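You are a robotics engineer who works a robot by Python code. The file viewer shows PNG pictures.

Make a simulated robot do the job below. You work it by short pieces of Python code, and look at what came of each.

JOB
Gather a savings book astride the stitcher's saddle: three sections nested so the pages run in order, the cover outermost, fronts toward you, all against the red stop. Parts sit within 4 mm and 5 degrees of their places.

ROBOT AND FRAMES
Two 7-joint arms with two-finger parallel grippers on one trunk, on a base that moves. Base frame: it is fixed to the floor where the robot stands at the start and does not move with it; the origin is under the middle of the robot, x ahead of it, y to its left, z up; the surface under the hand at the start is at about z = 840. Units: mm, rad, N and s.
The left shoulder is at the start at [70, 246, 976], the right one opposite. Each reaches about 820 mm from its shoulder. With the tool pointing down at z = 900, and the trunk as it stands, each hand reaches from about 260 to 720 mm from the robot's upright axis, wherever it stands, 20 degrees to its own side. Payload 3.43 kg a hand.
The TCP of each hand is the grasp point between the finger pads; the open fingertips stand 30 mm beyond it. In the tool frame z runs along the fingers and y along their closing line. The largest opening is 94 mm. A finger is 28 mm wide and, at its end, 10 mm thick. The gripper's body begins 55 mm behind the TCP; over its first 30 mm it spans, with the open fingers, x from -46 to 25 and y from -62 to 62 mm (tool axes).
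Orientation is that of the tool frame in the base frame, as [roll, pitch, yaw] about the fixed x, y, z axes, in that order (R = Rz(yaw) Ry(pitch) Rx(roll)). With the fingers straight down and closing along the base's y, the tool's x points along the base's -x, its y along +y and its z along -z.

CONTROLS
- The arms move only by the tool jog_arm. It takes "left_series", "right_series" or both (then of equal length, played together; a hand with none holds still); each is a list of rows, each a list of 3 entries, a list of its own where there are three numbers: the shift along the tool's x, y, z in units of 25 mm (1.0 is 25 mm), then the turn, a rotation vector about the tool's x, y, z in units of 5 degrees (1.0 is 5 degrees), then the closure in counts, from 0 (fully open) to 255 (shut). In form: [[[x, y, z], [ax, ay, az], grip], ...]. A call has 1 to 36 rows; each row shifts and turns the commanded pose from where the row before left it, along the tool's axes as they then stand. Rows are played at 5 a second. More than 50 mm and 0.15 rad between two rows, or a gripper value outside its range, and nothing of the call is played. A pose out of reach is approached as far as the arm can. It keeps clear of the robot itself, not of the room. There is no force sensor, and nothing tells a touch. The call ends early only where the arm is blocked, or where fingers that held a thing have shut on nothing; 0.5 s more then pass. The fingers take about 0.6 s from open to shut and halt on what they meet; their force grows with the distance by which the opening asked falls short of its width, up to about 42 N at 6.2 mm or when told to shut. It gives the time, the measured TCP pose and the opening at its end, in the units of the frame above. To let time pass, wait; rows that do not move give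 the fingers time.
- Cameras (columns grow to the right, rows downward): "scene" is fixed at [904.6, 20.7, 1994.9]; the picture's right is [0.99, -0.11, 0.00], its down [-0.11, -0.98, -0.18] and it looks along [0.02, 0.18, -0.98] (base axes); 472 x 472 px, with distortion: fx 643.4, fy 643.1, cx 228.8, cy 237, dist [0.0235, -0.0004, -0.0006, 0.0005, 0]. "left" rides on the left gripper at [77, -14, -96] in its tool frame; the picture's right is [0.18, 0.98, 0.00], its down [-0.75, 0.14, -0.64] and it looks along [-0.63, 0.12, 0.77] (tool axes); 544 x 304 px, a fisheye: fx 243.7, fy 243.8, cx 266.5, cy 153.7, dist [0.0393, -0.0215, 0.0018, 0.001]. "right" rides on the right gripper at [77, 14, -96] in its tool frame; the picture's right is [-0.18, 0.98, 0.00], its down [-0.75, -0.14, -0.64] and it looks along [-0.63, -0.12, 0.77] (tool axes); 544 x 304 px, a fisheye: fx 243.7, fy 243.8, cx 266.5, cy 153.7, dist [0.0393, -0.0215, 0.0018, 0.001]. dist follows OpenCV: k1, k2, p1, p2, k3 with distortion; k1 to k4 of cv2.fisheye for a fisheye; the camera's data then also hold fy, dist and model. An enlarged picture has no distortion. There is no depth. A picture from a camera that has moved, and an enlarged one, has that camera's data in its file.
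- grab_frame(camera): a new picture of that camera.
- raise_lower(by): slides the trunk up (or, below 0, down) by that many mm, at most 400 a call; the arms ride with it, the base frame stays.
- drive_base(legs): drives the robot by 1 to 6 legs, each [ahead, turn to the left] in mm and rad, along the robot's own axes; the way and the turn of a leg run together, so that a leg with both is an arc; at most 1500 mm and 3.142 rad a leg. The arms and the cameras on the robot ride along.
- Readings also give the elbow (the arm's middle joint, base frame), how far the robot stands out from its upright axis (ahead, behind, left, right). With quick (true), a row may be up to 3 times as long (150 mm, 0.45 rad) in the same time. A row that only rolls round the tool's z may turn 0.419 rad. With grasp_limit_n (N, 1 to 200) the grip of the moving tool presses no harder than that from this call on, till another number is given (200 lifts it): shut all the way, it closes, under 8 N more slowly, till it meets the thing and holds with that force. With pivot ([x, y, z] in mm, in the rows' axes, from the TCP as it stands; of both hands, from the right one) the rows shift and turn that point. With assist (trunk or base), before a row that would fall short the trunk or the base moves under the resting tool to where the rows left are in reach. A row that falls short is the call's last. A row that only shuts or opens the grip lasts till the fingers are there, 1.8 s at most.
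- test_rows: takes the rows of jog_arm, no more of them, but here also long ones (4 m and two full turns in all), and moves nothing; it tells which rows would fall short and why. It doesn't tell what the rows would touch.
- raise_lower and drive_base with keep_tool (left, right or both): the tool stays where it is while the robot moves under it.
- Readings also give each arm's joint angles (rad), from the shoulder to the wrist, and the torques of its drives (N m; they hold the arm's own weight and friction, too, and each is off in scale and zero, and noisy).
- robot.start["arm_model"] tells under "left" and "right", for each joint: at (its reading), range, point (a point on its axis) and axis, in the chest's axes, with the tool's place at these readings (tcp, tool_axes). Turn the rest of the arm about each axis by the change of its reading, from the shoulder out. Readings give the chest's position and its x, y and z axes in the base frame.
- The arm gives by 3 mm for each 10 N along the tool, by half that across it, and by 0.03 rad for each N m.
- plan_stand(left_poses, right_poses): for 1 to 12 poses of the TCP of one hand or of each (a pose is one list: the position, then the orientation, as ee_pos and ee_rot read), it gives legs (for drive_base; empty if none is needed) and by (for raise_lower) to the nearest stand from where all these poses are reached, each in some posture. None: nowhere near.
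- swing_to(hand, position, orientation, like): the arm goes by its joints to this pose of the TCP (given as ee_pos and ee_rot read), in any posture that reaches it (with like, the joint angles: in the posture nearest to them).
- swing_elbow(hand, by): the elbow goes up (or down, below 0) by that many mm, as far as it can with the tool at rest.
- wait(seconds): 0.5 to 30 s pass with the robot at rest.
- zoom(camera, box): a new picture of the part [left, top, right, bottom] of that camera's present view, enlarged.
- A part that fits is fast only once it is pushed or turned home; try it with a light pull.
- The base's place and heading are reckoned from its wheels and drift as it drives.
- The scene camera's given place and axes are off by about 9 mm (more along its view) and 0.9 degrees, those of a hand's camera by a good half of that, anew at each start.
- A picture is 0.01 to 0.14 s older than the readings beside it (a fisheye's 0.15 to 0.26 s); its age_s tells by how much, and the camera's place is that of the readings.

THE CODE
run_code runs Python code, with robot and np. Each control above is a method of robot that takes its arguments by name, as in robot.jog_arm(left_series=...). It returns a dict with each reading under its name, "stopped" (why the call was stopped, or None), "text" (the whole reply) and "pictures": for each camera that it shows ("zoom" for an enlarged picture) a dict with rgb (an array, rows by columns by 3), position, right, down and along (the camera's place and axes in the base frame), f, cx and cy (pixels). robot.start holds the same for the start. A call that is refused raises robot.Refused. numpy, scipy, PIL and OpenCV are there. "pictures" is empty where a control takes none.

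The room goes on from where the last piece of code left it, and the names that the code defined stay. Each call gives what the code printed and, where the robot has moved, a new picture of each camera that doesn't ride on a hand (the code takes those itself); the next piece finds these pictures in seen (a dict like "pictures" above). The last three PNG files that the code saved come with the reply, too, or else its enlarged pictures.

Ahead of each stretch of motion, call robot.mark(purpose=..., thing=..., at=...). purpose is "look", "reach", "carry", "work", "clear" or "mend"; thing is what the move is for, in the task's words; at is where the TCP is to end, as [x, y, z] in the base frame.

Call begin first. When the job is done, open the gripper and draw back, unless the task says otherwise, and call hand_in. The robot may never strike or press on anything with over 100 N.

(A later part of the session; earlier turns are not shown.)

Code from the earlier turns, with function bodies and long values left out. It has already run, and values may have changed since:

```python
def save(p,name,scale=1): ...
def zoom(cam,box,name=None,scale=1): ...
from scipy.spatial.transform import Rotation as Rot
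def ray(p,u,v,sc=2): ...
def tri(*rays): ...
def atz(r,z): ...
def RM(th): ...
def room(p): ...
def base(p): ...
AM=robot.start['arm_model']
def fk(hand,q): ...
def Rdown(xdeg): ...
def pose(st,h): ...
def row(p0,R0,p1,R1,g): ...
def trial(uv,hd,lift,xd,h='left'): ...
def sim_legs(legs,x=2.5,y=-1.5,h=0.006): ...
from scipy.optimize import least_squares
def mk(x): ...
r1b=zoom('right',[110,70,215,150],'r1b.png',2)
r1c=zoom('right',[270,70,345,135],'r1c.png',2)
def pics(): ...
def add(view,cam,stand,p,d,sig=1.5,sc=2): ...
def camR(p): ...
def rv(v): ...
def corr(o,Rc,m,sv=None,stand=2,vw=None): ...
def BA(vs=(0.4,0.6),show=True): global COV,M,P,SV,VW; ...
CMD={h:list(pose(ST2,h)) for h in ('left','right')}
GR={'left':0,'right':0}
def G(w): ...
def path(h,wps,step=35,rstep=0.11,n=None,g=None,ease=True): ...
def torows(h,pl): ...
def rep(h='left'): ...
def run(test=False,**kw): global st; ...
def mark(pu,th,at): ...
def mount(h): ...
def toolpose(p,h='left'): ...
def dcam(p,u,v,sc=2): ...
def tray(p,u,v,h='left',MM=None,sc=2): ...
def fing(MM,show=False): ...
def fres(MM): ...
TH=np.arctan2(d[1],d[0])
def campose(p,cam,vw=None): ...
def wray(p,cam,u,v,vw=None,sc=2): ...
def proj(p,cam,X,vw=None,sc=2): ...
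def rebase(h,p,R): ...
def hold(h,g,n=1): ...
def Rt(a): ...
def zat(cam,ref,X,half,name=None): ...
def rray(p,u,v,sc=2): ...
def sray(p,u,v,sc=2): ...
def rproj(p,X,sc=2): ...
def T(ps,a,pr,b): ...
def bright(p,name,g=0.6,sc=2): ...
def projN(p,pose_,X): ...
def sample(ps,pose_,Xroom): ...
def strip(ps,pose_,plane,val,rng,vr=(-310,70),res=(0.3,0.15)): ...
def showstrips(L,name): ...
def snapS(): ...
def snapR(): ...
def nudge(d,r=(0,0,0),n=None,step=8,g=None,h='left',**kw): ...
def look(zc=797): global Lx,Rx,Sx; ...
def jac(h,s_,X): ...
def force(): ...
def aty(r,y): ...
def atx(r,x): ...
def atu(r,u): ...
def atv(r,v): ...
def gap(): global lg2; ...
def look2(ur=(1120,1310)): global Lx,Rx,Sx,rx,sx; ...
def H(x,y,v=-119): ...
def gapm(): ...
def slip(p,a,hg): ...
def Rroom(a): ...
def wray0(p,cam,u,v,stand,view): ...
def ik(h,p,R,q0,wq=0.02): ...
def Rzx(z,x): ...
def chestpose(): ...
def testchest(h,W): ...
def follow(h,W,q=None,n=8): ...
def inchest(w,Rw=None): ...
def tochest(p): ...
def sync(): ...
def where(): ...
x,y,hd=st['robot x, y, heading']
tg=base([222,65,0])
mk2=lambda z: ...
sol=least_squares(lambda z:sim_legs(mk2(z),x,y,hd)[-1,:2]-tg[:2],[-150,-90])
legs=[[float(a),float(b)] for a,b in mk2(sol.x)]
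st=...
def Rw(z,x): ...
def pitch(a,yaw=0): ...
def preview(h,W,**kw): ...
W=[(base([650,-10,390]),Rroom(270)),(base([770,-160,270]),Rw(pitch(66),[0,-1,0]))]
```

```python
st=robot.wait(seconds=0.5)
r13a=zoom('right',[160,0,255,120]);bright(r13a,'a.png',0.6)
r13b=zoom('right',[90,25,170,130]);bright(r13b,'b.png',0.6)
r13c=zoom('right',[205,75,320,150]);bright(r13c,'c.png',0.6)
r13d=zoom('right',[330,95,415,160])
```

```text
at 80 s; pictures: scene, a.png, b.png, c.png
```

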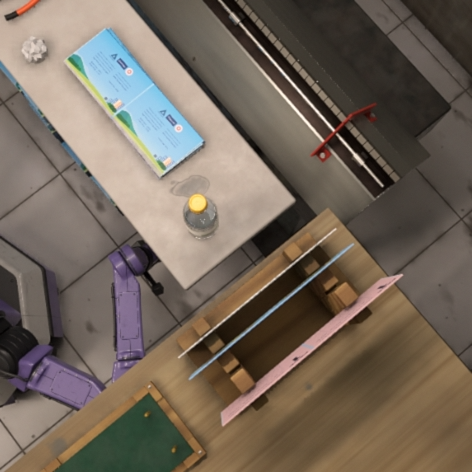

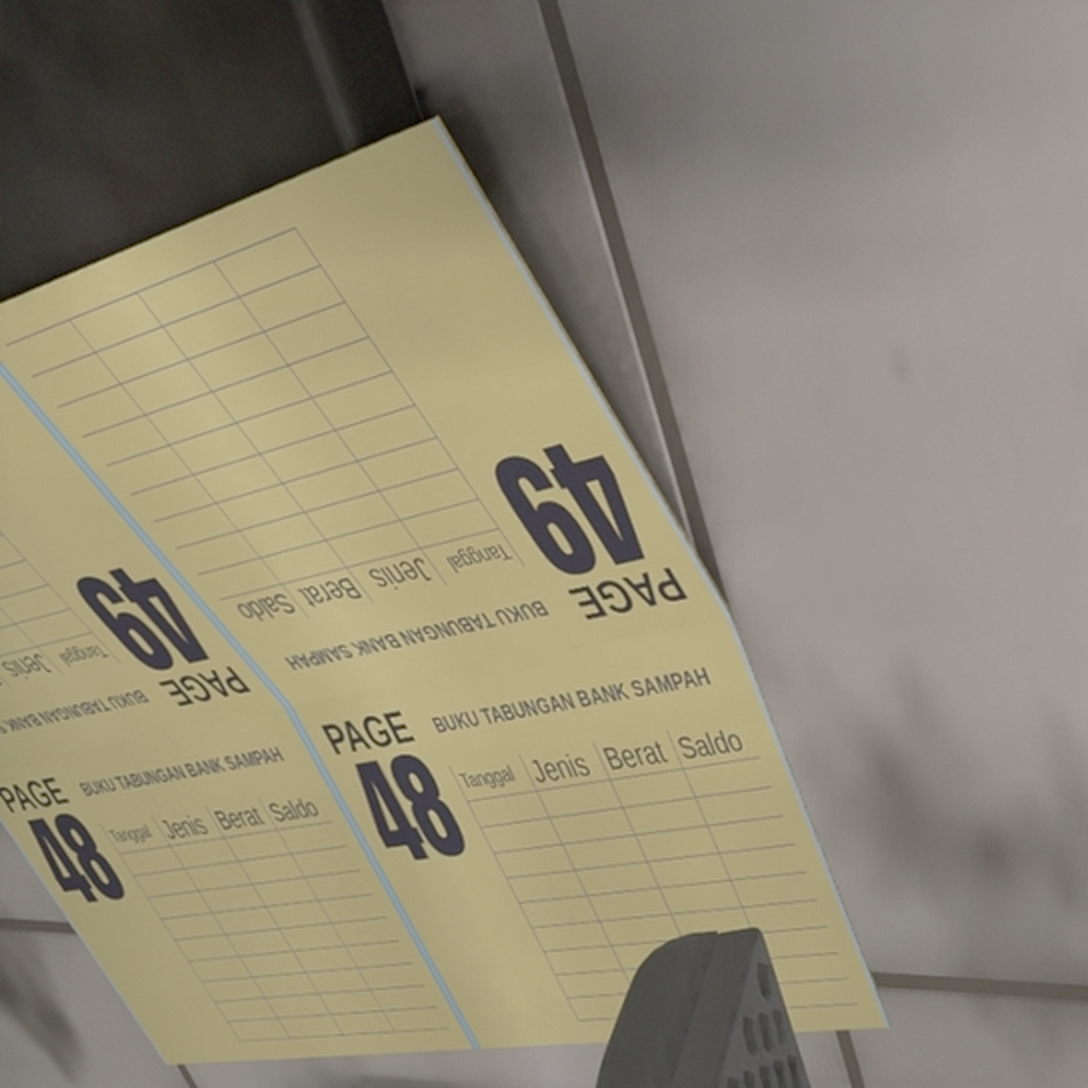

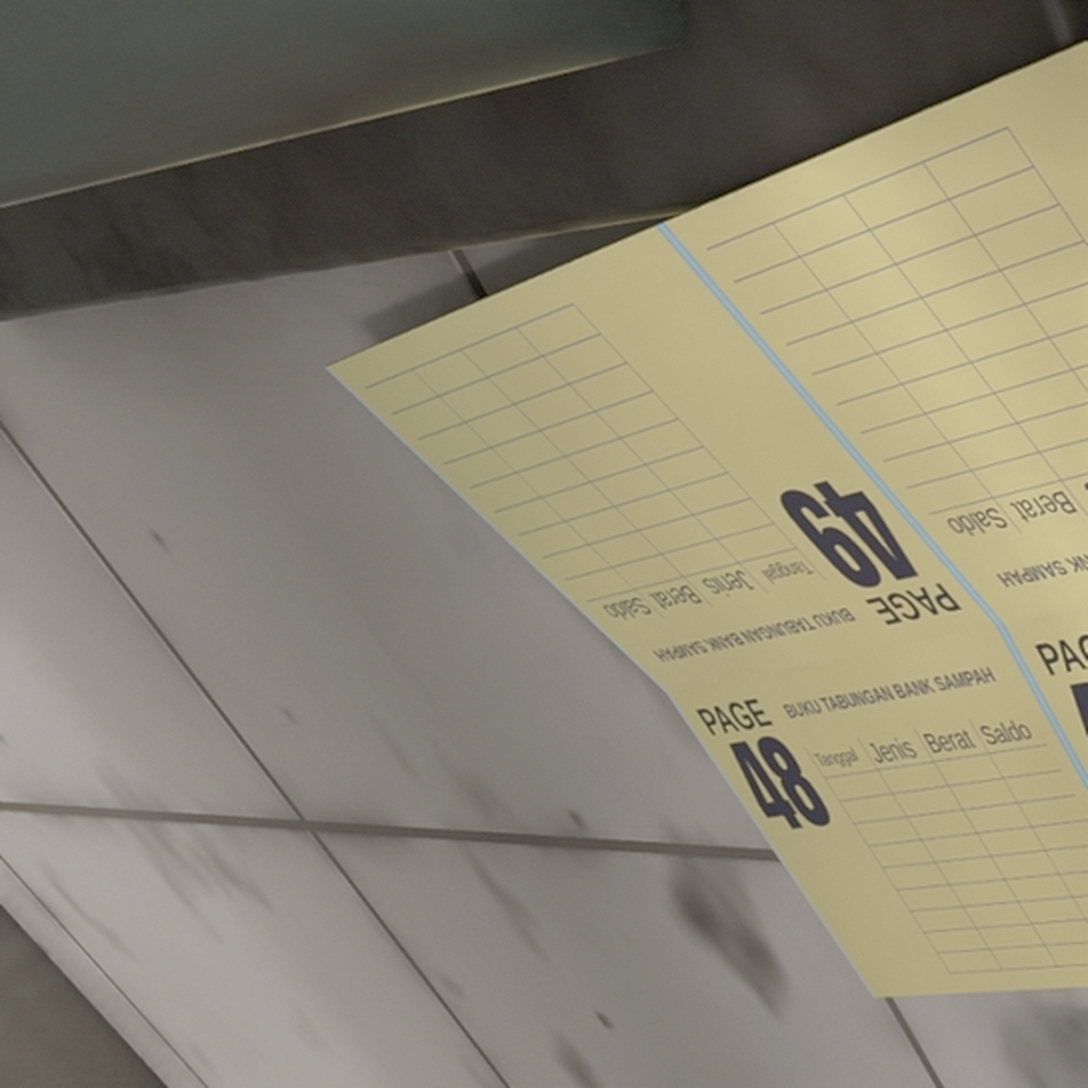

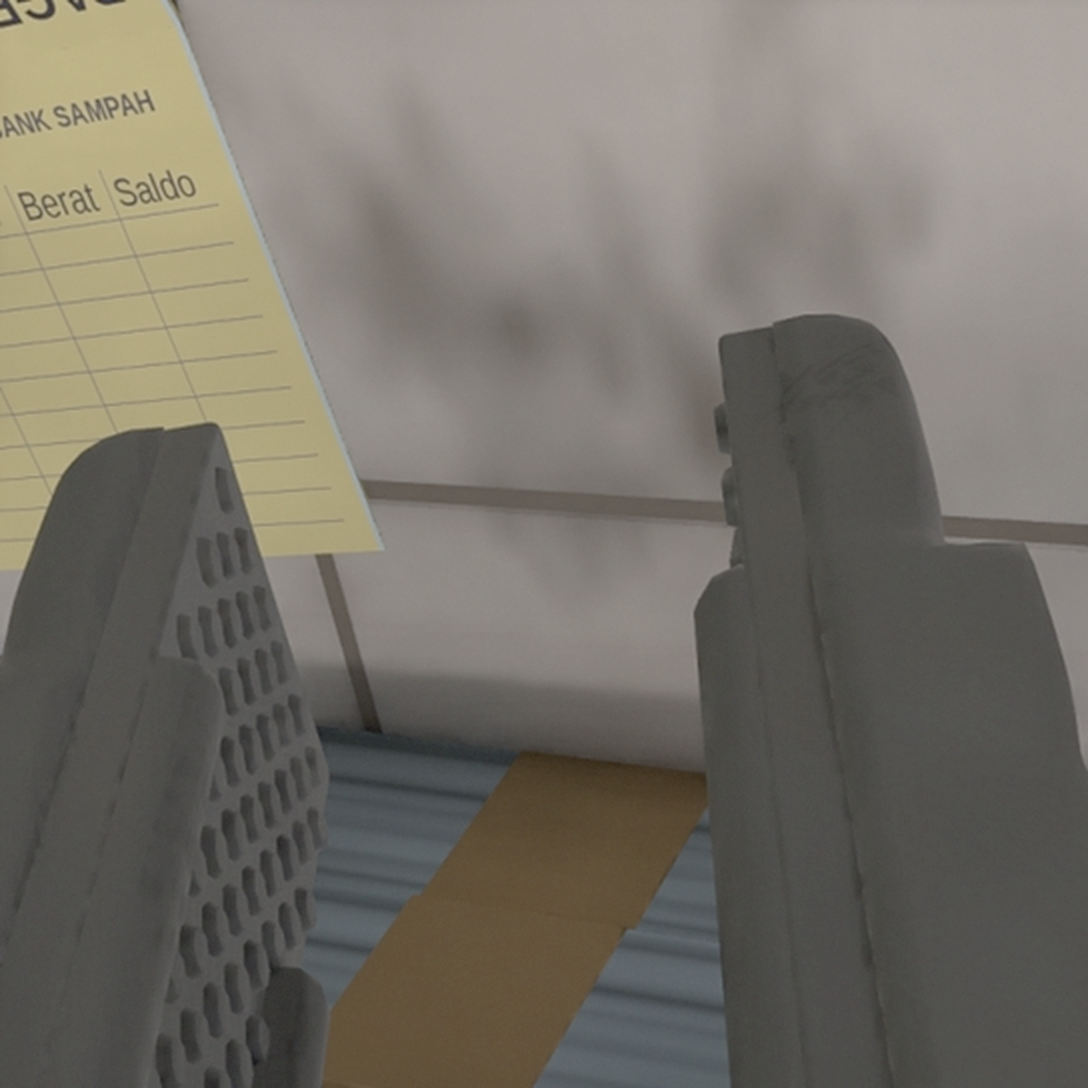

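```python
FX=fing(M)[1]
RO=[(r13c,'seam',163,429,-1,29.3),(r13c,'tip',218,422,-1,29.3),(r13c,'rail',160,656,-1,29.3),(r13c,'seam',774,323,1,29.3),(r13c,'tip',718,335,1,29.3),(r13c,'rail',744,565,1,29.3),
    (r1b,'seam',700,584,-1,93.9),(r1b,'tip',750,584,-1,93.9),(r1b,'far',890,883,-1,93.9),(r1c,'seam',1060,219,1,93.9),(r1c,'tip',970,238,1,93.9),(r1c,'far',958,830,1,93.9)]
def f(x):
    o,Rc=corr(*mount('right'),x[:6]);r=[]
    for p,k,u,v,sg,w in RO:
        X=FX[k]*[1,sg,1]+[0,sg*(w+(x[7] if w<50 else 0))/2,x[6]];r+=list(np.cross(X-o,Rc@dcam(p,u,v))/0.2)
    return np.r_[r,(x[3:6]-M['right'][3:])/1.5,(x[:3]-M['right'][:3])/2,x[6]/5,x[7]/0.4]
so=least_squares(f,np.r_[M['right'],0,0]);print(so.x,M['right'],np.abs(so.fun).max())
MR=so.x[:6];TIPR=24+so.x[6];MR0=M['right'].copy();M['right']=MR
LS=321;LF=113;LB=110
def sheetpts(x):
    u,v,yaw,ang=x[:4];Q=rv([0,0,yaw]);o=np.array([u,v,1.1])
    bk=np.array([0,-np.cos(ang),np.sin(ang)])*LB
    return {k:o+Q@np.array(w,float) for k,w in dict(f0=[0,0,0],f1=[LS,0,0],fm=[LS/2,0,0],a0=[0,LF,0],a1=[LS,LF,0],am=[LS/2,LF,0],b0=bk,b1=bk+[LS,0,0],bm=bk+[LS/2,0,0]).items()}
def fitsheet(obs):
    def f(x):
        S=sheetpts(x);r=[]
        for p,k,u,v in obs:
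            o,d=wray(p,'right',u,v);o=room(o)+[0,0,x[4]];d=rv([x[5]/1000,x[6]/1000,0])@room(d);w=S[k]-o;r+=list(np.cross(w/np.linalg.norm(w),d)/0.001)
        return np.r_[r,x[4]/6,x[5:7]/4]
    so=least_squares(f,[980,-100,0.1,0.2,0,0,0]);x=so.x
    print('fit',x[:2],np.degrees(x[2:4]),'cam dz',x[4].round(1),'tilt',x[5:],np.abs(so.fun).max().round(1));return x
xs=fitsheet([(r13a,'b0',439,116),(r13a,'f0',731,614),(r13a,'a0',890,1027),(r13a,'am',476,1048),(r13a,'fm',290,707),(r13b,'b1',327,368),(r13b,'f1',668,693),(r13b,'a1',873,997),(r13b,'bm',662,223)])
print(sheetpts(xs))
```

```text
[ 3.7  4.9  0.3  0.1  6.9 -1.5  1.7  0.2] [ 1.2  5.7  1.4 -0.8  6.7 -2.8] 1.6179406436124566
fit [ 973.8 -115.4] [ 7.1 15.5] cam dz -3.4 tilt [-1.8 -1.2] 0.7
{'f0': array([ 973.8, -115.4,    1.1]), 'f1': array([1292.4,  -75.9,    1.1]), 'fm': array([1133.1,  -95.6,    1.1]), 'a0': array([959.9,  -3.3,   1.1]), 'a1': array([1278.4,   36.2,    1.1]), 'am': array([1119.2,   16.5,    1.1]), 'b0': array([ 986.8, -220.6,   30.6]), 'b1': array([1305.4, -181.1,   30.6]), 'bm': array([1146.1, -200.8,   30.6])}
at 80 s; pictures: none, as the robot has not moved
```

```python
def graspframe(x,r=94,D=14,pt=28):
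    S=sheetpts(x);e1=(S['f1']-S['f0'])/LS;e2=(S['b0']-S['f0'])/LB;n=np.cross(e2,e1)
    zt=e1*np.cos(np.radians(pt))-n*np.sin(np.radians(pt))
    m=S['f0']+e2*r+e1*D/2-n*0.55+[0,0,-x[4]]
    return m+zt*(D/2*np.cos(np.radians(pt))-TIPR),Rw(zt,e2),e1,e2,n
g0,RG,e1,e2,nn=graspframe(xs);print(g0,nn)
print('foot',room(atz(wray(r13a,'right',383,0),3.4)),room(atz(wray(r13a,'right',352,140),28)))
W=[(base(g0-e1*75+[0,0,70]),Rw(pitch(38,6),e2)),(base(g0-e1*40+[0,0,14]),RG)]
preview('right',W,step=25)
if run(right=path('right',W,step=25,g=G(18))):
    st=robot.wait(seconds=0.5);where();l14,r14=pics();bright(r14,'r.png',0.6)
    r14a=zoom('right',[190,20,340,170]);bright(r14a,'a.png',0.6)
    r14b=zoom('right',[110,0,230,130]);bright(r14b,'b.png',0.6)
```

```text
[ 974.5 -204.2   38. ] [-0.   0.3  1. ]
foot [1016.3 -239.1    3.4] [1014.6 -218.9   28. ]
2 [ 808.6 -182.8  229.2] wrist [ 711.7 -196.   392.1] elbow [ 468.  -423.4  432.1] [2.18, 1.53, 0.84, 2.11, -1.66, -1.25, -0.41] 0.0 0.0
5 [ 852.5 -201.3  176. ] wrist [ 731.6 -221.2  321.2] elbow [ 482.7 -416.8  433. ] [2.04, 1.47, 0.76, 1.97, -2.03, -0.83, -0.51] 0.0 0.0
8 [ 892.1 -212.   120.3] wrist [ 748.  -229.1  242.8] elbow [ 520.9 -394.4  426.8] [1.75, 1.31, 0.81, 1.78, -2.64, -0.59, -0.11] 0.0 0.0
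11 [ 929.3 -210.6   61.2] wrist [ 771.4 -215.8  166.5] elbow [ 484.8 -359.   267.1] [0.28, 0.98, 2.55, 1.51, -2.84, -0.65, -0.6] 1.2 0.082
12 [ 934.8 -209.2   52. ] wrist [ 777.8 -213.8  158.8] elbow [ 488.3 -350.5  259.8] [0.29, 0.94, 2.55, 1.46, -2.84, -0.64, -0.64] 1.8 0.125
13 right hand would fall short: row 12, 13 (row 12: joint 3, 5 at its end (1 is at the shoulder); short by 18.0 mm and 0.07 rad; another posture of the arm reaches the last pose; with assist the robot looks for a place from which the rows are in reach)
TEST 13 right hand would fall short: row 12, 13 (row 12: joint 3, 5 at its end (1 is at the shoulder); short by 19.0 mm and 0.07 rad; another posture of the arm reaches the last pose; with assist the robot looks for a place from which the rows are in reach)
at 80 s; pictures: scene
```

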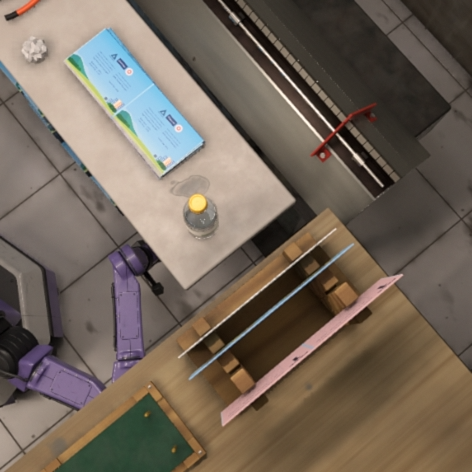

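```python
c,C=chestpose();qn=np.array(st['right_joint angles'])
Wg=[(base(g0-e1*65+[0,0,65]),Rw(pitch(32,10),e2)),(base(g0-e1*40+[0,0,14]),RG),(base(g0),RG),(base(g0+[-15,0,110]),Rw(pitch(10,8),e2)),(base(g0+[-30,20,260]),Rw(pitch(0,15),e2))]
def chain(h,W,q):
    out=[]
    for p,R in W:
        q,e,er=ik(h,C.T@(p-c),C.T@R,q,0.01);out.append(q);print('   ',q.round(2).tolist(),round(e,1),round(er,3),'elbow',room(c+C@fk(h,q)[2][3]))
    return out
for q0 in ([1.7,0.6,0.5,1.6,0.3,0.7,-2.0],[1.7,1.1,0.7,1.7,0.6,0.7,-2.5],[1.8,0.2,0.2,1.6,0.0,0.8,-1.6]):
    qs=chain('right',Wg,np.array(q0));print([room(c+C@fk('right',qn+(qs[0]-qn)*t)[0]).round().tolist() for t in np.linspace(0,1,6)])
```

```text
[2.02, 0.9, 0.17, 1.67, -0.6, 0.64, -2.38] 0.0 0.0 elbow [ 585.8 -324.1  483.6]
    [1.72, 0.69, 0.26, 1.46, -0.45, 0.9, -2.45] 0.0 0.0 elbow [ 623.6 -267.1  436.1]
    [1.6, 0.62, 0.33, 1.22, -0.39, 0.76, -2.37] 0.0 0.0 elbow [ 630.8 -245.5  407.5]
    [1.87, 0.83, 0.26, 1.53, -0.86, 1.06, -2.38] 0.0 0.0 elbow [ 603.4 -303.5  460.7]
    [2.39, 0.97, 0.07, 1.81, -1.0, 1.0, -2.43] 0.0 0.0 elbow [ 547.9 -348.2  530.8]
[[770.0, -165.0, 268.0], [759.0, -102.0, 211.0], [770.0, -67.0, 173.0], [810.0, -71.0, 140.0], [863.0, -122.0, 111.0], [910.0, -212.0, 103.0]]
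    [1.74, 1.21, 0.69, 1.67, -0.36, 0.52, -2.94] 0.0 0.0 elbow [ 541.8 -378.4  426.8]
    [1.5, 0.97, 0.74, 1.46, -0.48, 0.82, -2.83] 0.0 0.0 elbow [ 586.8 -327.7  395. ]
    [1.41, 0.84, 0.79, 1.22, -0.43, 0.7, -2.73] 0.0 0.0 elbow [ 604.  -296.   375.6]
    [1.54, 1.12, 0.86, 1.53, -0.93, 0.85, -2.65] 0.0 0.0 elbow [ 561.  -359.5  405.9]
    [1.77, 1.39, 0.98, 1.81, -0.94, 0.66, -2.79] 0.0 0.0 elbow [ 503.7 -405.5  428.2]
[[770.0, -165.0, 268.0], [761.0, -105.0, 225.0], [780.0, -67.0, 207.0], [828.0, -69.0, 189.0], [882.0, -120.0, 153.0], [910.0, -212.0, 103.0]]
    [2.0, 0.37, -0.25, 1.67, -0.72, 0.9, -1.77] 0.0 0.0 elbow [ 630.8 -194.4  513.7]
    [1.74, 0.26, -0.19, 1.46, -0.35, 0.97, -1.94] 0.0 0.0 elbow [ 645.4 -158.9  448. ]
    [1.63, 0.27, -0.14, 1.22, -0.3, 0.81, -1.91] 0.0 0.0 elbow [ 645.6 -161.2  416.8]
    [1.86, 0.26, -0.28, 1.53, -0.63, 1.31, -1.93] 0.0 0.0 elbow [ 641.1 -163.5  482. ]
    [2.24, 0.18, -0.4, 1.81, -0.83, 1.48, -1.92] 0.0 0.0 elbow [ 602.1 -154.5  583.2]
[[770.0, -165.0, 268.0], [746.0, -91.0, 183.0], [739.0, -63.0, 116.0], [768.0, -85.0, 65.0], [830.0, -146.0, 51.0], [910.0, -212.0, 103.0]]
at 80 s; pictures: none, as the robot has not moved
```

```python
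def swing(h,p,R,like):
    global st
    st=robot.swing_to(hand=h,position=[float(v) for v in p],orientation=[float(v) for v in Rot.from_matrix(R).as_euler('xyz')],like=[float(v) for v in like])
    CMD[h]=[np.array(p,float),R];rep(h);print('stopped',st['stopped']);return not st['stopped']
if swing('right',*Wg[0],[2.0,0.9,0.2,1.67,-0.58,0.64,-2.4]):
  if run(right=path('right',[Wg[1]],step=18,g=G(18))):
    st=robot.wait(seconds=0.5);where();l14,r14=pics();bright(r14,'r.png',0.6)
    r14a=zoom('right',[200,20,350,170]);bright(r14a,'a.png',0.6)
    r14b=zoom('right',[120,0,240,130]);bright(r14b,'b.png',0.6)
```

```text
right t 83.4 room [ 908.9 -212.6  102.2] err [-1.1 -0.3 -0.8] rot err mrad [ 3.1 -2.1 -0.8] w 29.3 q [2.03, 0.874, 0.127, 1.667, -0.632, 0.661, -2.323] chest z 430.7
stopped None
right t 85.0 room [ 934.3 -209.5   53.5] err [-0.5 -0.3  1.5] rot err mrad [ 2.   1.7 -0.3] w 17.9 q [1.738, 0.66, 0.204, 1.459, -0.447, 0.904, -2.388] chest z 430.7
stand [223.4  66.7   0. ] 15.3 chest z 430.7 out [650.0, 272.0, 577.0, 528.0] stopped None
left tcp [493.1 681.6 314.7] elbow [302.1 464.9 674.3] [2.8, 0.363, -0.548, 1.703, 0.173, -1.124, 1.599]
right tcp [ 934.5 -209.5   53.3] elbow [ 628.  -256.1  439.2] [1.738, 0.66, 0.204, 1.457, -0.447, 0.904, -2.386]
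at 85 s; pictures: scene, r.png, a.png, b.png
```

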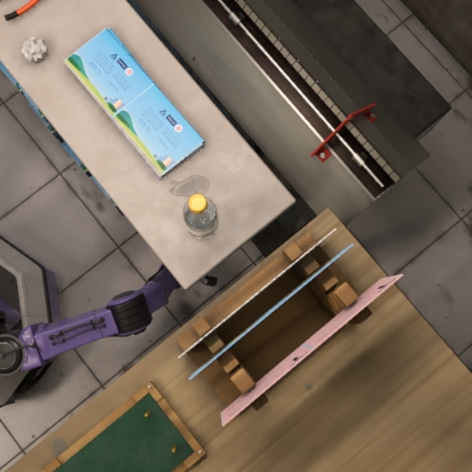

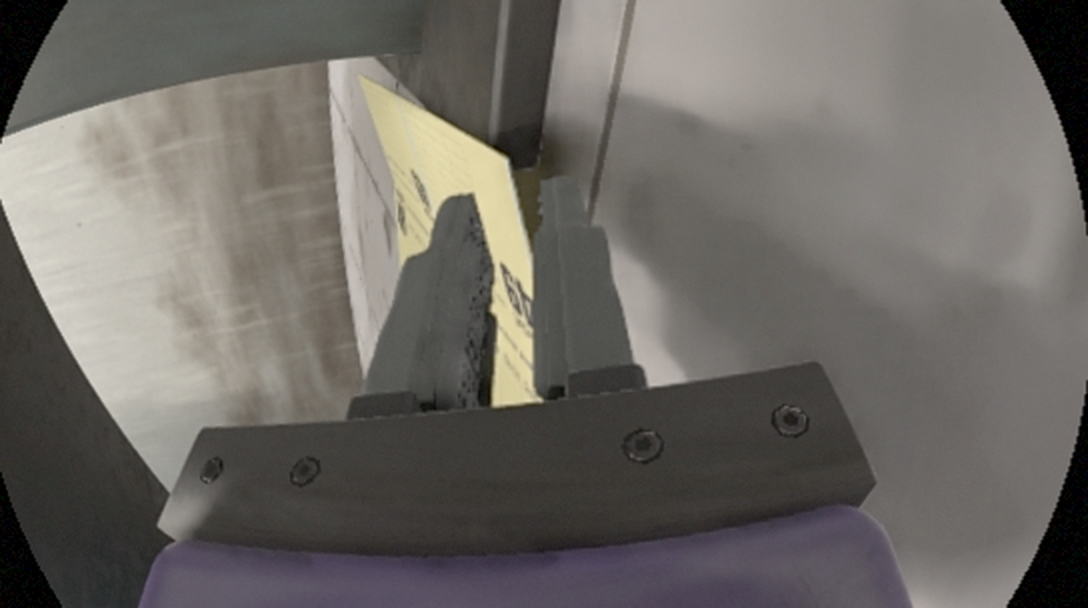

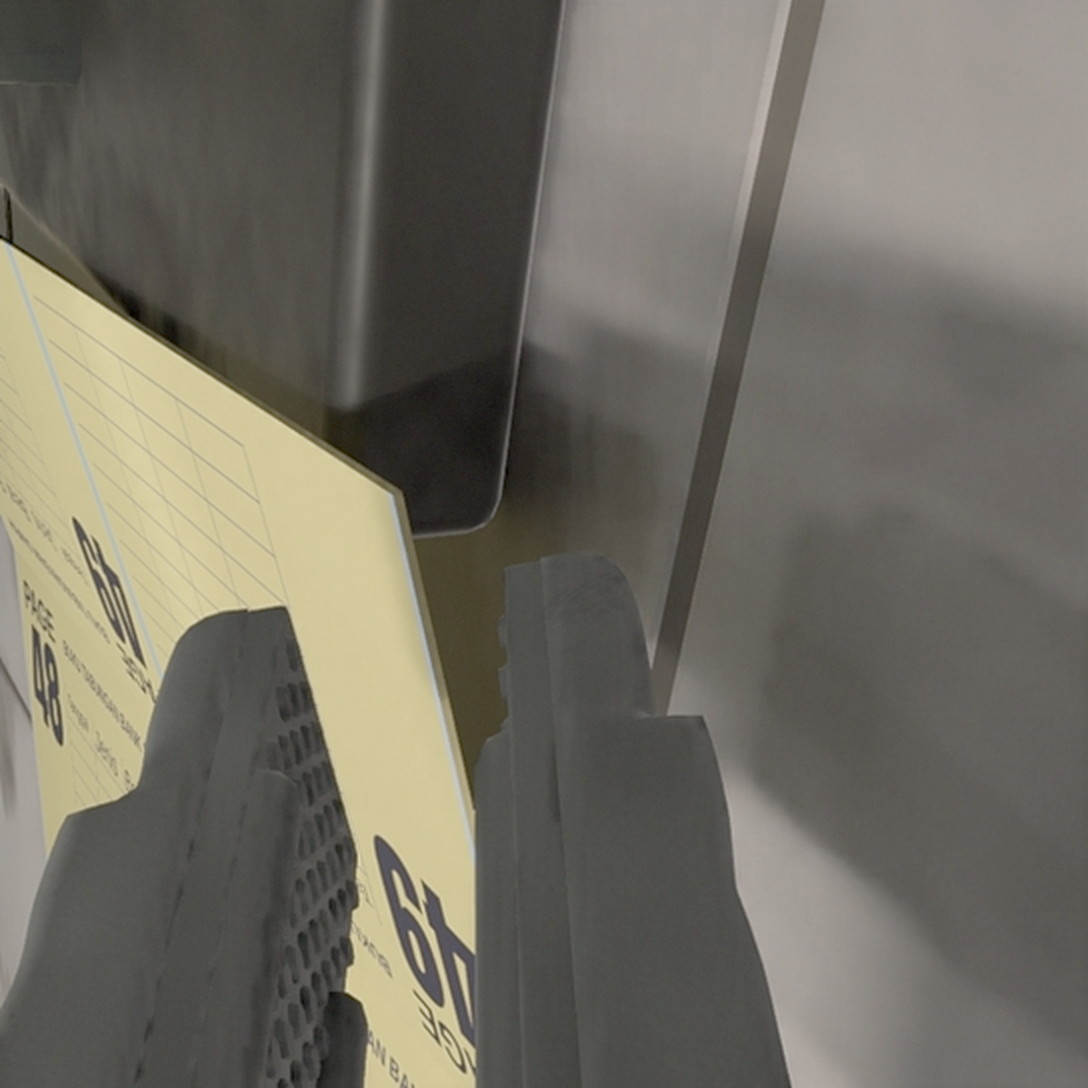

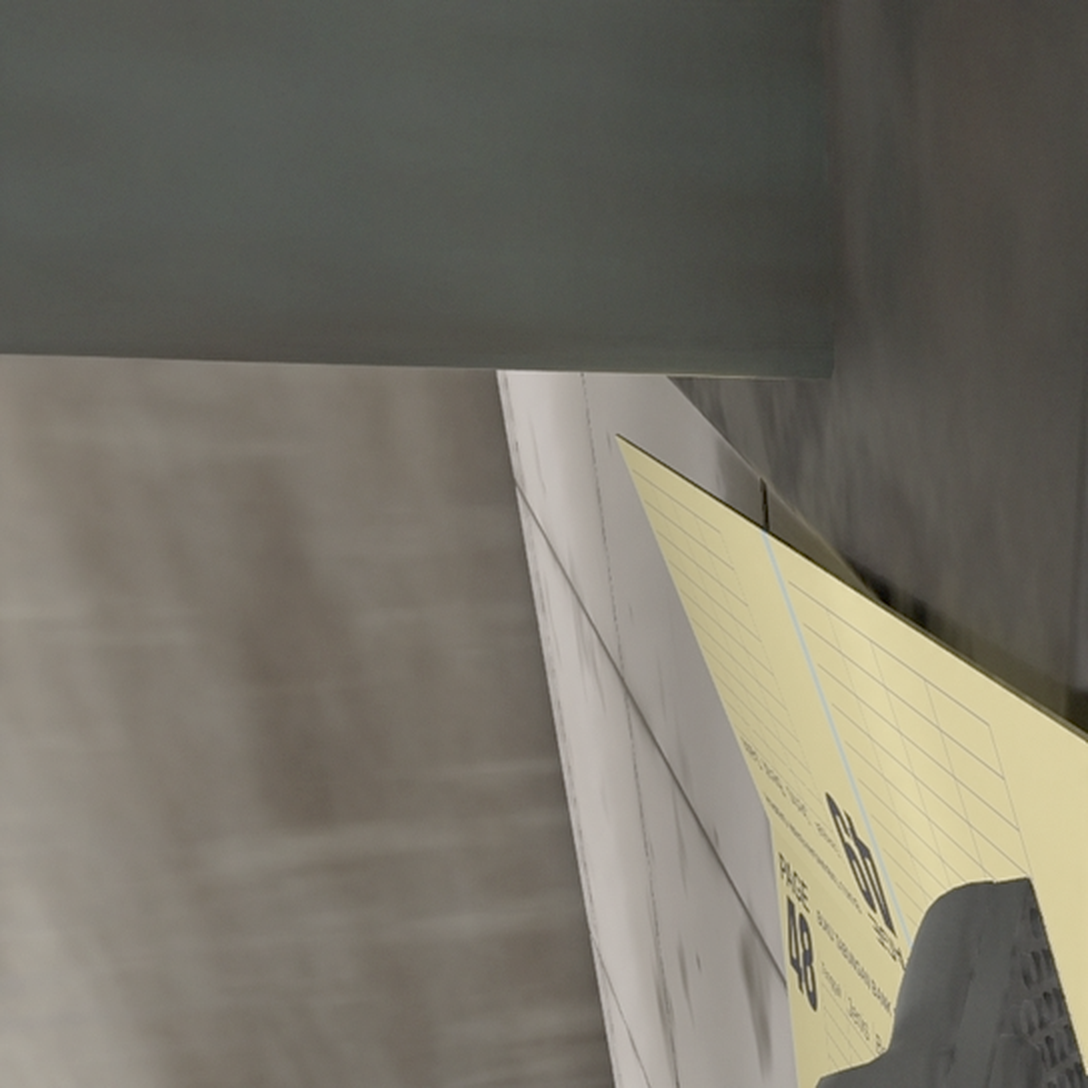

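```python
S=sheetpts(xs)
def onleaf(p,u,v):
    o,d=wray(p,'right',u,v);o=room(o)+[0,0,xs[4]];d=rv([xs[5]/1000,xs[6]/1000,0])@room(d);return o+d*((S['f0']-o)@nn)/(d@nn)
pts=[(S['b0'],r14a,392,492),(onleaf(r13a,295,228),r14a,243,444),(S['b1'],r14b,615,435),(S['bm'],r14b,766,533),(S['f1'],r14b,772,822),(onleaf(r13a,585,619),r14a,428,1043),(onleaf(r13a,553,448),r14a,429,884)]
def f(x):
    r=[]
    for i,(X,p,u,v) in enumerate(pts):
        o,d=wray(p,'right',u,v);w=X+x[:3]-room(o);d=rv(x[3:]/1000)@room(d);r+=list(np.cross(w/np.linalg.norm(w),d)/(0.001 if i<5 else 0.003))
    return np.r_[r,x[3:]/4]
so=least_squares(f,np.zeros(6));print(so.x,np.linalg.norm(so.fun[:-3].reshape(-1,3),axis=1))
tp,tR=toolpose(r14a,'right');g1=g0+[0,0,xs[4]]+so.x[:3]
print('goal',g1,'now',room(tp),'move',g1-room(tp),'floor z',so.x[2])
for nm,w in dict(tipo=[-14,9+10,TIPR-3],step=[-14,9+18,TIPR-22],body=[-46,46,-60],slide=[-30,9+20,-55]).items(): print(nm,g1+room(RG@w)-so.x[:3])
```

```text
[-4.7 -0.3  2.7  1.  -4.6  1. ] [1.2 1.  1.  1.4 0.7 3.7 1.8]
goal [ 969.8 -204.5   37.3] now [ 933.6 -209.1   51.7] move [ 36.2   4.6 -14.4] floor z 2.728715435039919
tipo [ 984.8 -196.8    4.4]
step [ 964.4 -198.8    6.2]
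body [ 895.4 -172.8   10.3]
slide [ 909.2 -183.2   26.8]
at 85 s; pictures: none, as the robot has not moved
```

```python
p,R=CMD['right'];mv=g1-room(tp)+[0,0,0.3]
run(right=path('right',[(p+base(mv-e1*17),R),(p+base(mv),R)],step=8))
st=robot.wait(seconds=0.5)
r15a=zoom('right',[200,20,350,170]);bright(r15a,'a.png',0.6);print(room(toolpose(r15a,'right')[0]),st['right_joint torques'])
```

```text
right t 87.4 room [ 971.  -205.6   38.1] err [-0.  -1.1  0.2] rot err mrad [ 2.   1.7 -0.3] w 17.9 q [1.62, 0.604, 0.272, 1.246, -0.398, 0.777, -2.327] chest z 427.8
[ 970.7 -204.1   39.2] [16.37, -0.16, 2.82, -4.94, -0.29, 0.68, -0.07]
at 88 s; pictures: scene, a.png
```

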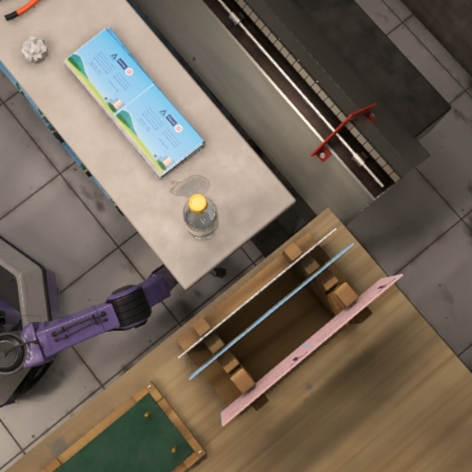

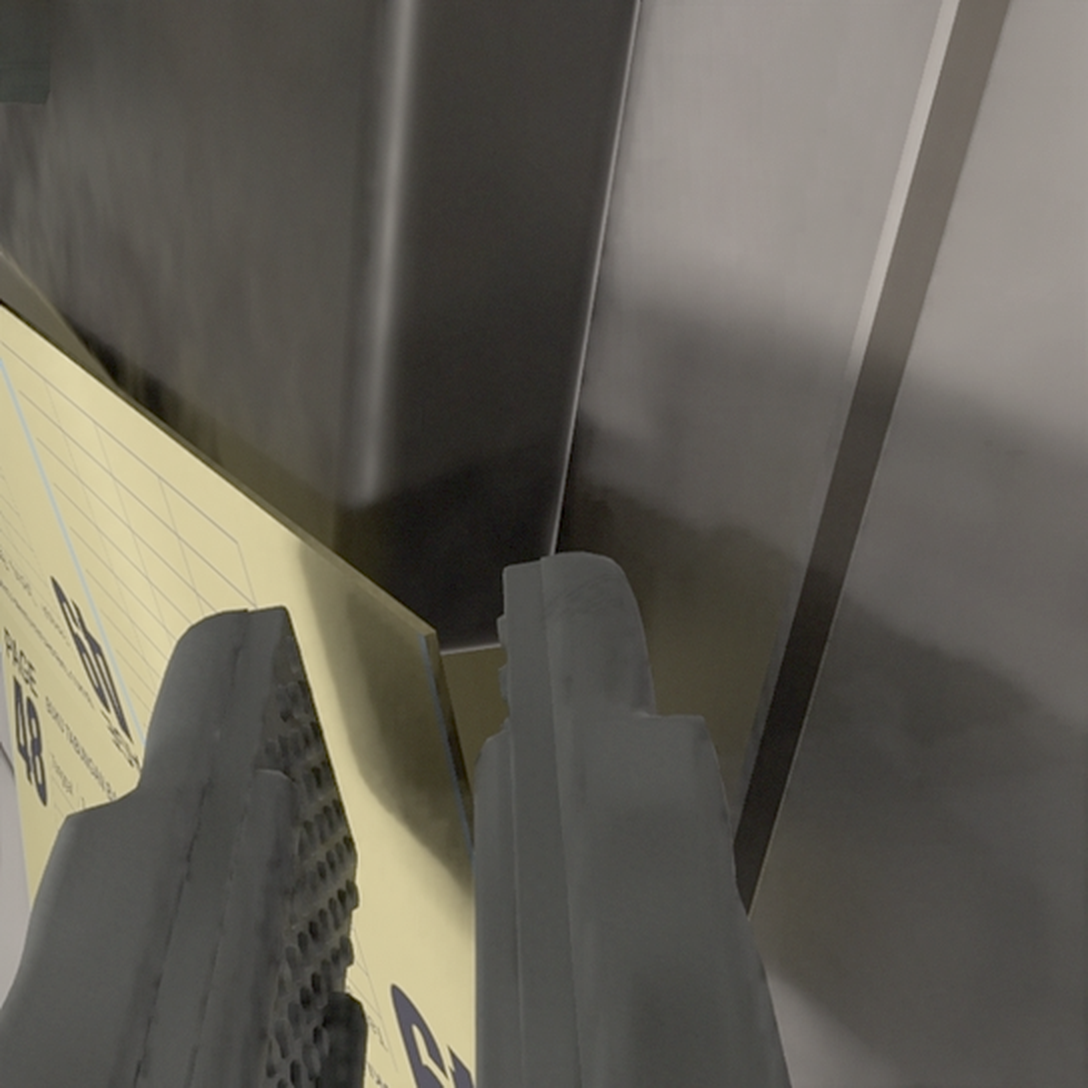

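```python
print(atx(tray(r15a,425,636,'right'),16))
run(right=hold('right',255))
p,R=CMD['right'];tip=room(p+R@[0,0,TIPR-6])
def tippose(t,Rr): return (base(t)-Rr@[0,0,TIPR-6],Rr)
def Rp(pt): return Rw(e1*np.cos(np.radians(pt))-nn*np.sin(np.radians(pt)),e2)
r16a=zoom('right',[200,20,350,170]);bright(r16a,'b.png',0.6)
run(right=path('right',[tippose(tip+[-2,2,18],Rp(12)),tippose(tip+[-8,6,55],Rp(0))],step=14,rstep=0.07))
r17a=zoom('right',[200,20,350,170]);bright(r17a,'a.png',0.6);l17,r17=pics();bright(r17,'r.png',0.6);bright(r16a,'b.png',0.6);bright(r17a,'a.png',0.6)
```

```text
[16.   3.3 12.4]
right t 89.1 room [ 971.3 -205.5   38.2] err [ 0.3 -0.9  0.3] rot err mrad [ 11.4 -16.6   5. ] w 5.0 q [1.609, 0.607, 0.279, 1.239, -0.428, 0.798, -2.313] chest z 427.8
right t 91.4 room [ 961.9 -201.9   83.6] err [ 0.9 -0.6 -0.4] rot err mrad [-3.   1.8  0.6] w 0.0 q [1.503, 0.611, 0.253, 1.208, -0.906, 1.419, -2.295] chest z 430.2
at 91 s; pictures: scene, r.png, b.png, a.png
```

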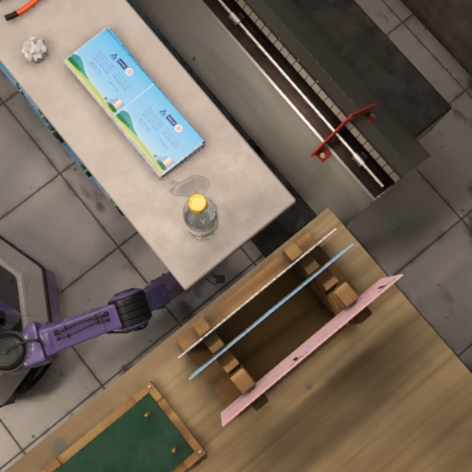

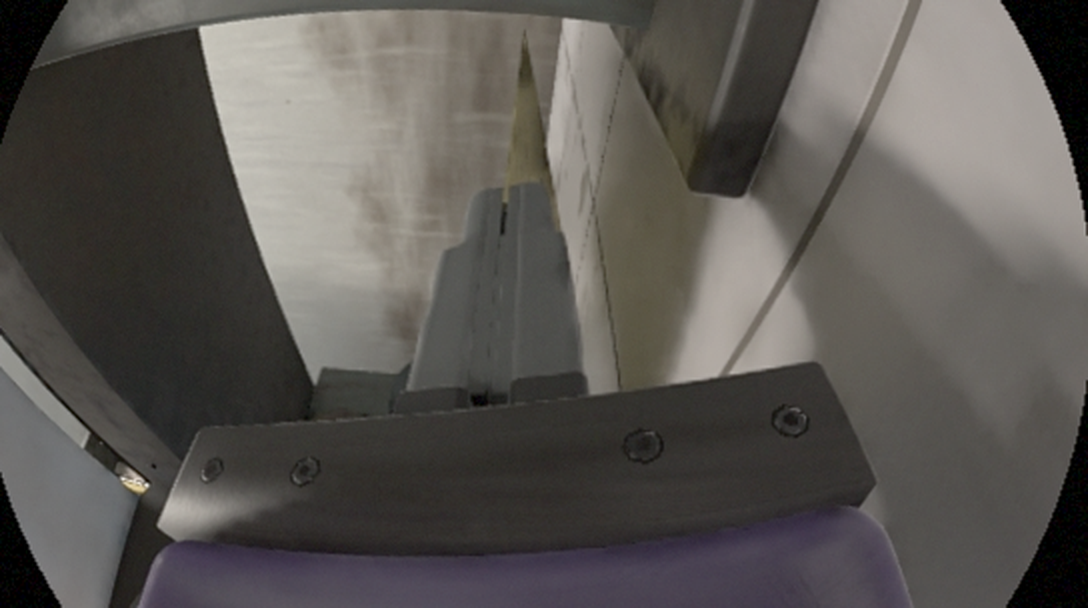

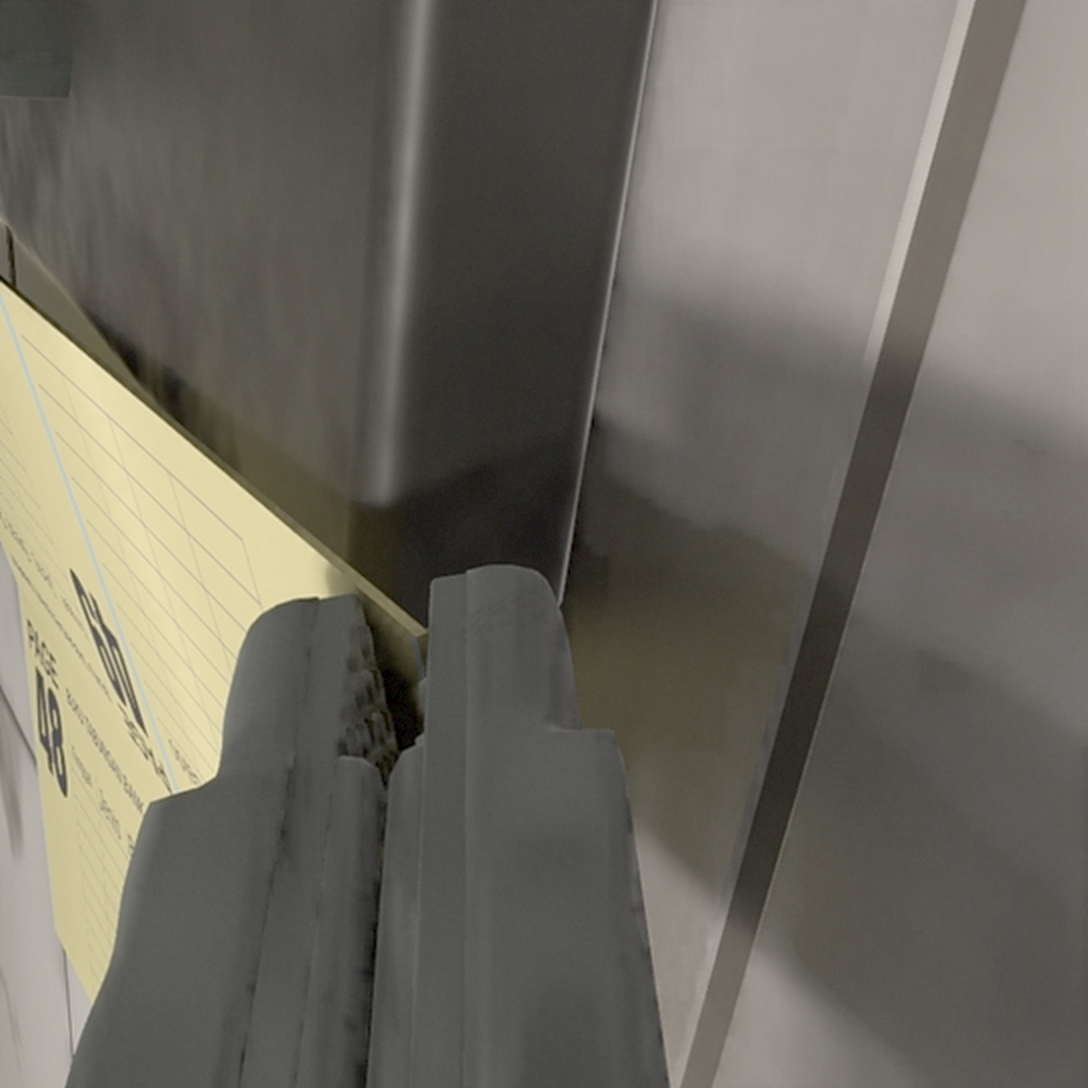

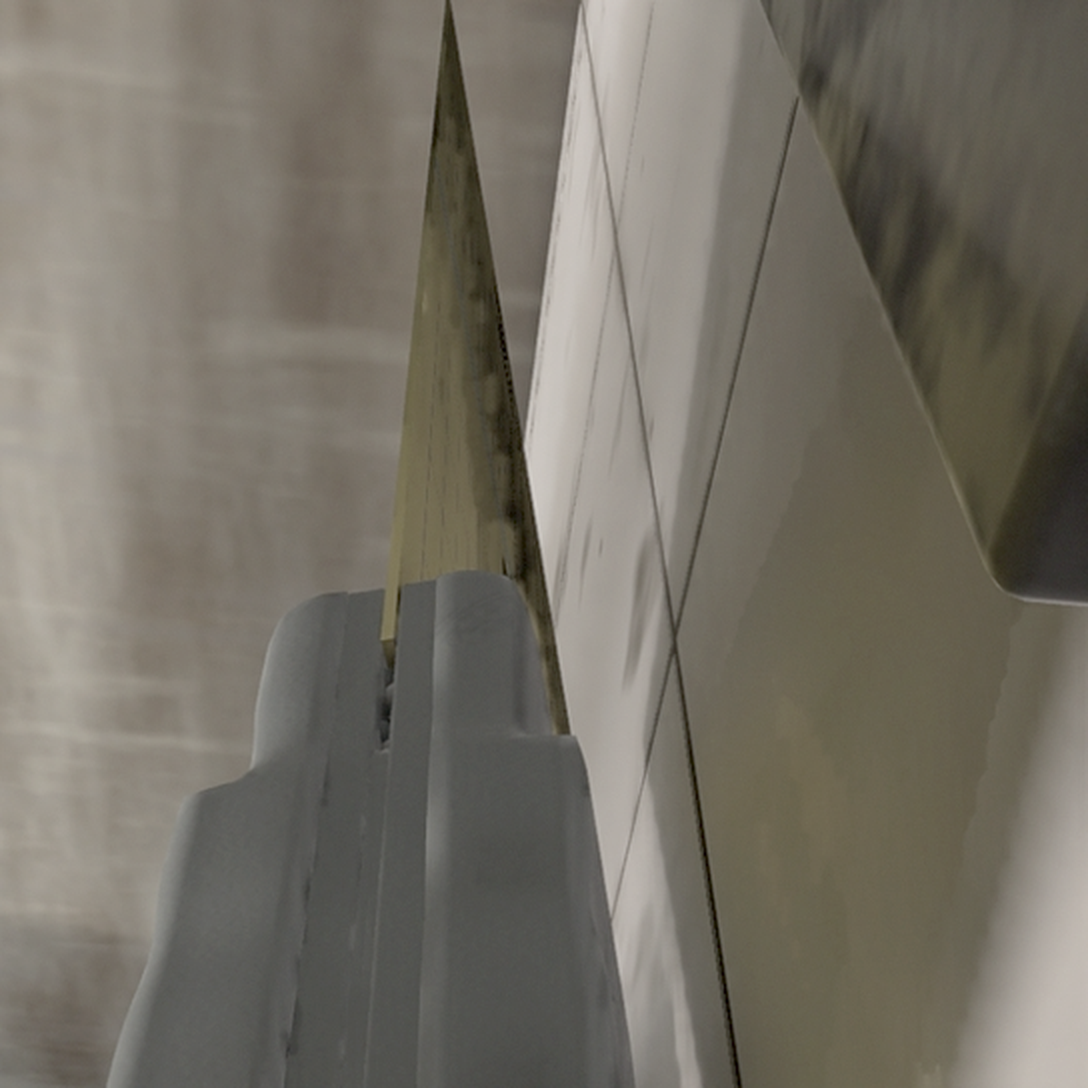

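```python
import inspect, time
where()
l,r=pics(); bright(l,'l.png'); bright(r,'r.png')
s=robot.grab_frame(camera='scene')['pictures']['scene'];save(s,'s.png',2)
print(e1,e2,nn,CMD,GR)
for h in AM: print(h,AM[h]['range'])
```

```text
stand [223.4  66.7   0. ] 15.3 chest z 430.2 out [672.0, 272.0, 577.0, 542.0] stopped None
left tcp [493.1 681.6 314.8] elbow [299.2 464.2 670.7] [2.798, 0.363, -0.548, 1.703, 0.173, -1.122, 1.599]
right tcp [ 961.9 -201.9   83.6] elbow [ 629.  -243.1  384.5] [1.503, 0.611, 0.253, 1.208, -0.906, 1.419, -2.295]
[1.  0.1 0. ] [ 0.1 -1.   0.3] [-0.   0.3  1. ] {'left': [array([ 27. , 842.1, 314.5]), array([[ 0.9, -0.4,  0. ],
       [-0.4, -0.9,  0. ],
       [ 0. , -0. , -1. ]])], 'right': [array([908.6, 372.2,  84. ]), array([[ 0.6,  0.2,  0.8],
       [-0.7, -0.2,  0.7],
       [ 0.3, -1. ,  0. ]])]} {'left': 146, 'right': 255}
left [[-1.15192, 2.96706], [-0.40143, 2.56563], [-2.56563, 2.56563], [0.03491, 2.51327], [-2.86234, 2.86234], [-2.86234, 2.86234], [-3.00197, 3.00197]]
right [[-1.15192, 2.96706], [-0.40143, 2.56563], [-2.56563, 2.56563], [0.03491, 2.51327], [-2.86234, 2.86234], [-2.86234, 2.86234], [-3.00197, 3.00197]]
at 91 s; pictures: l.png, r.png, s.png
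```

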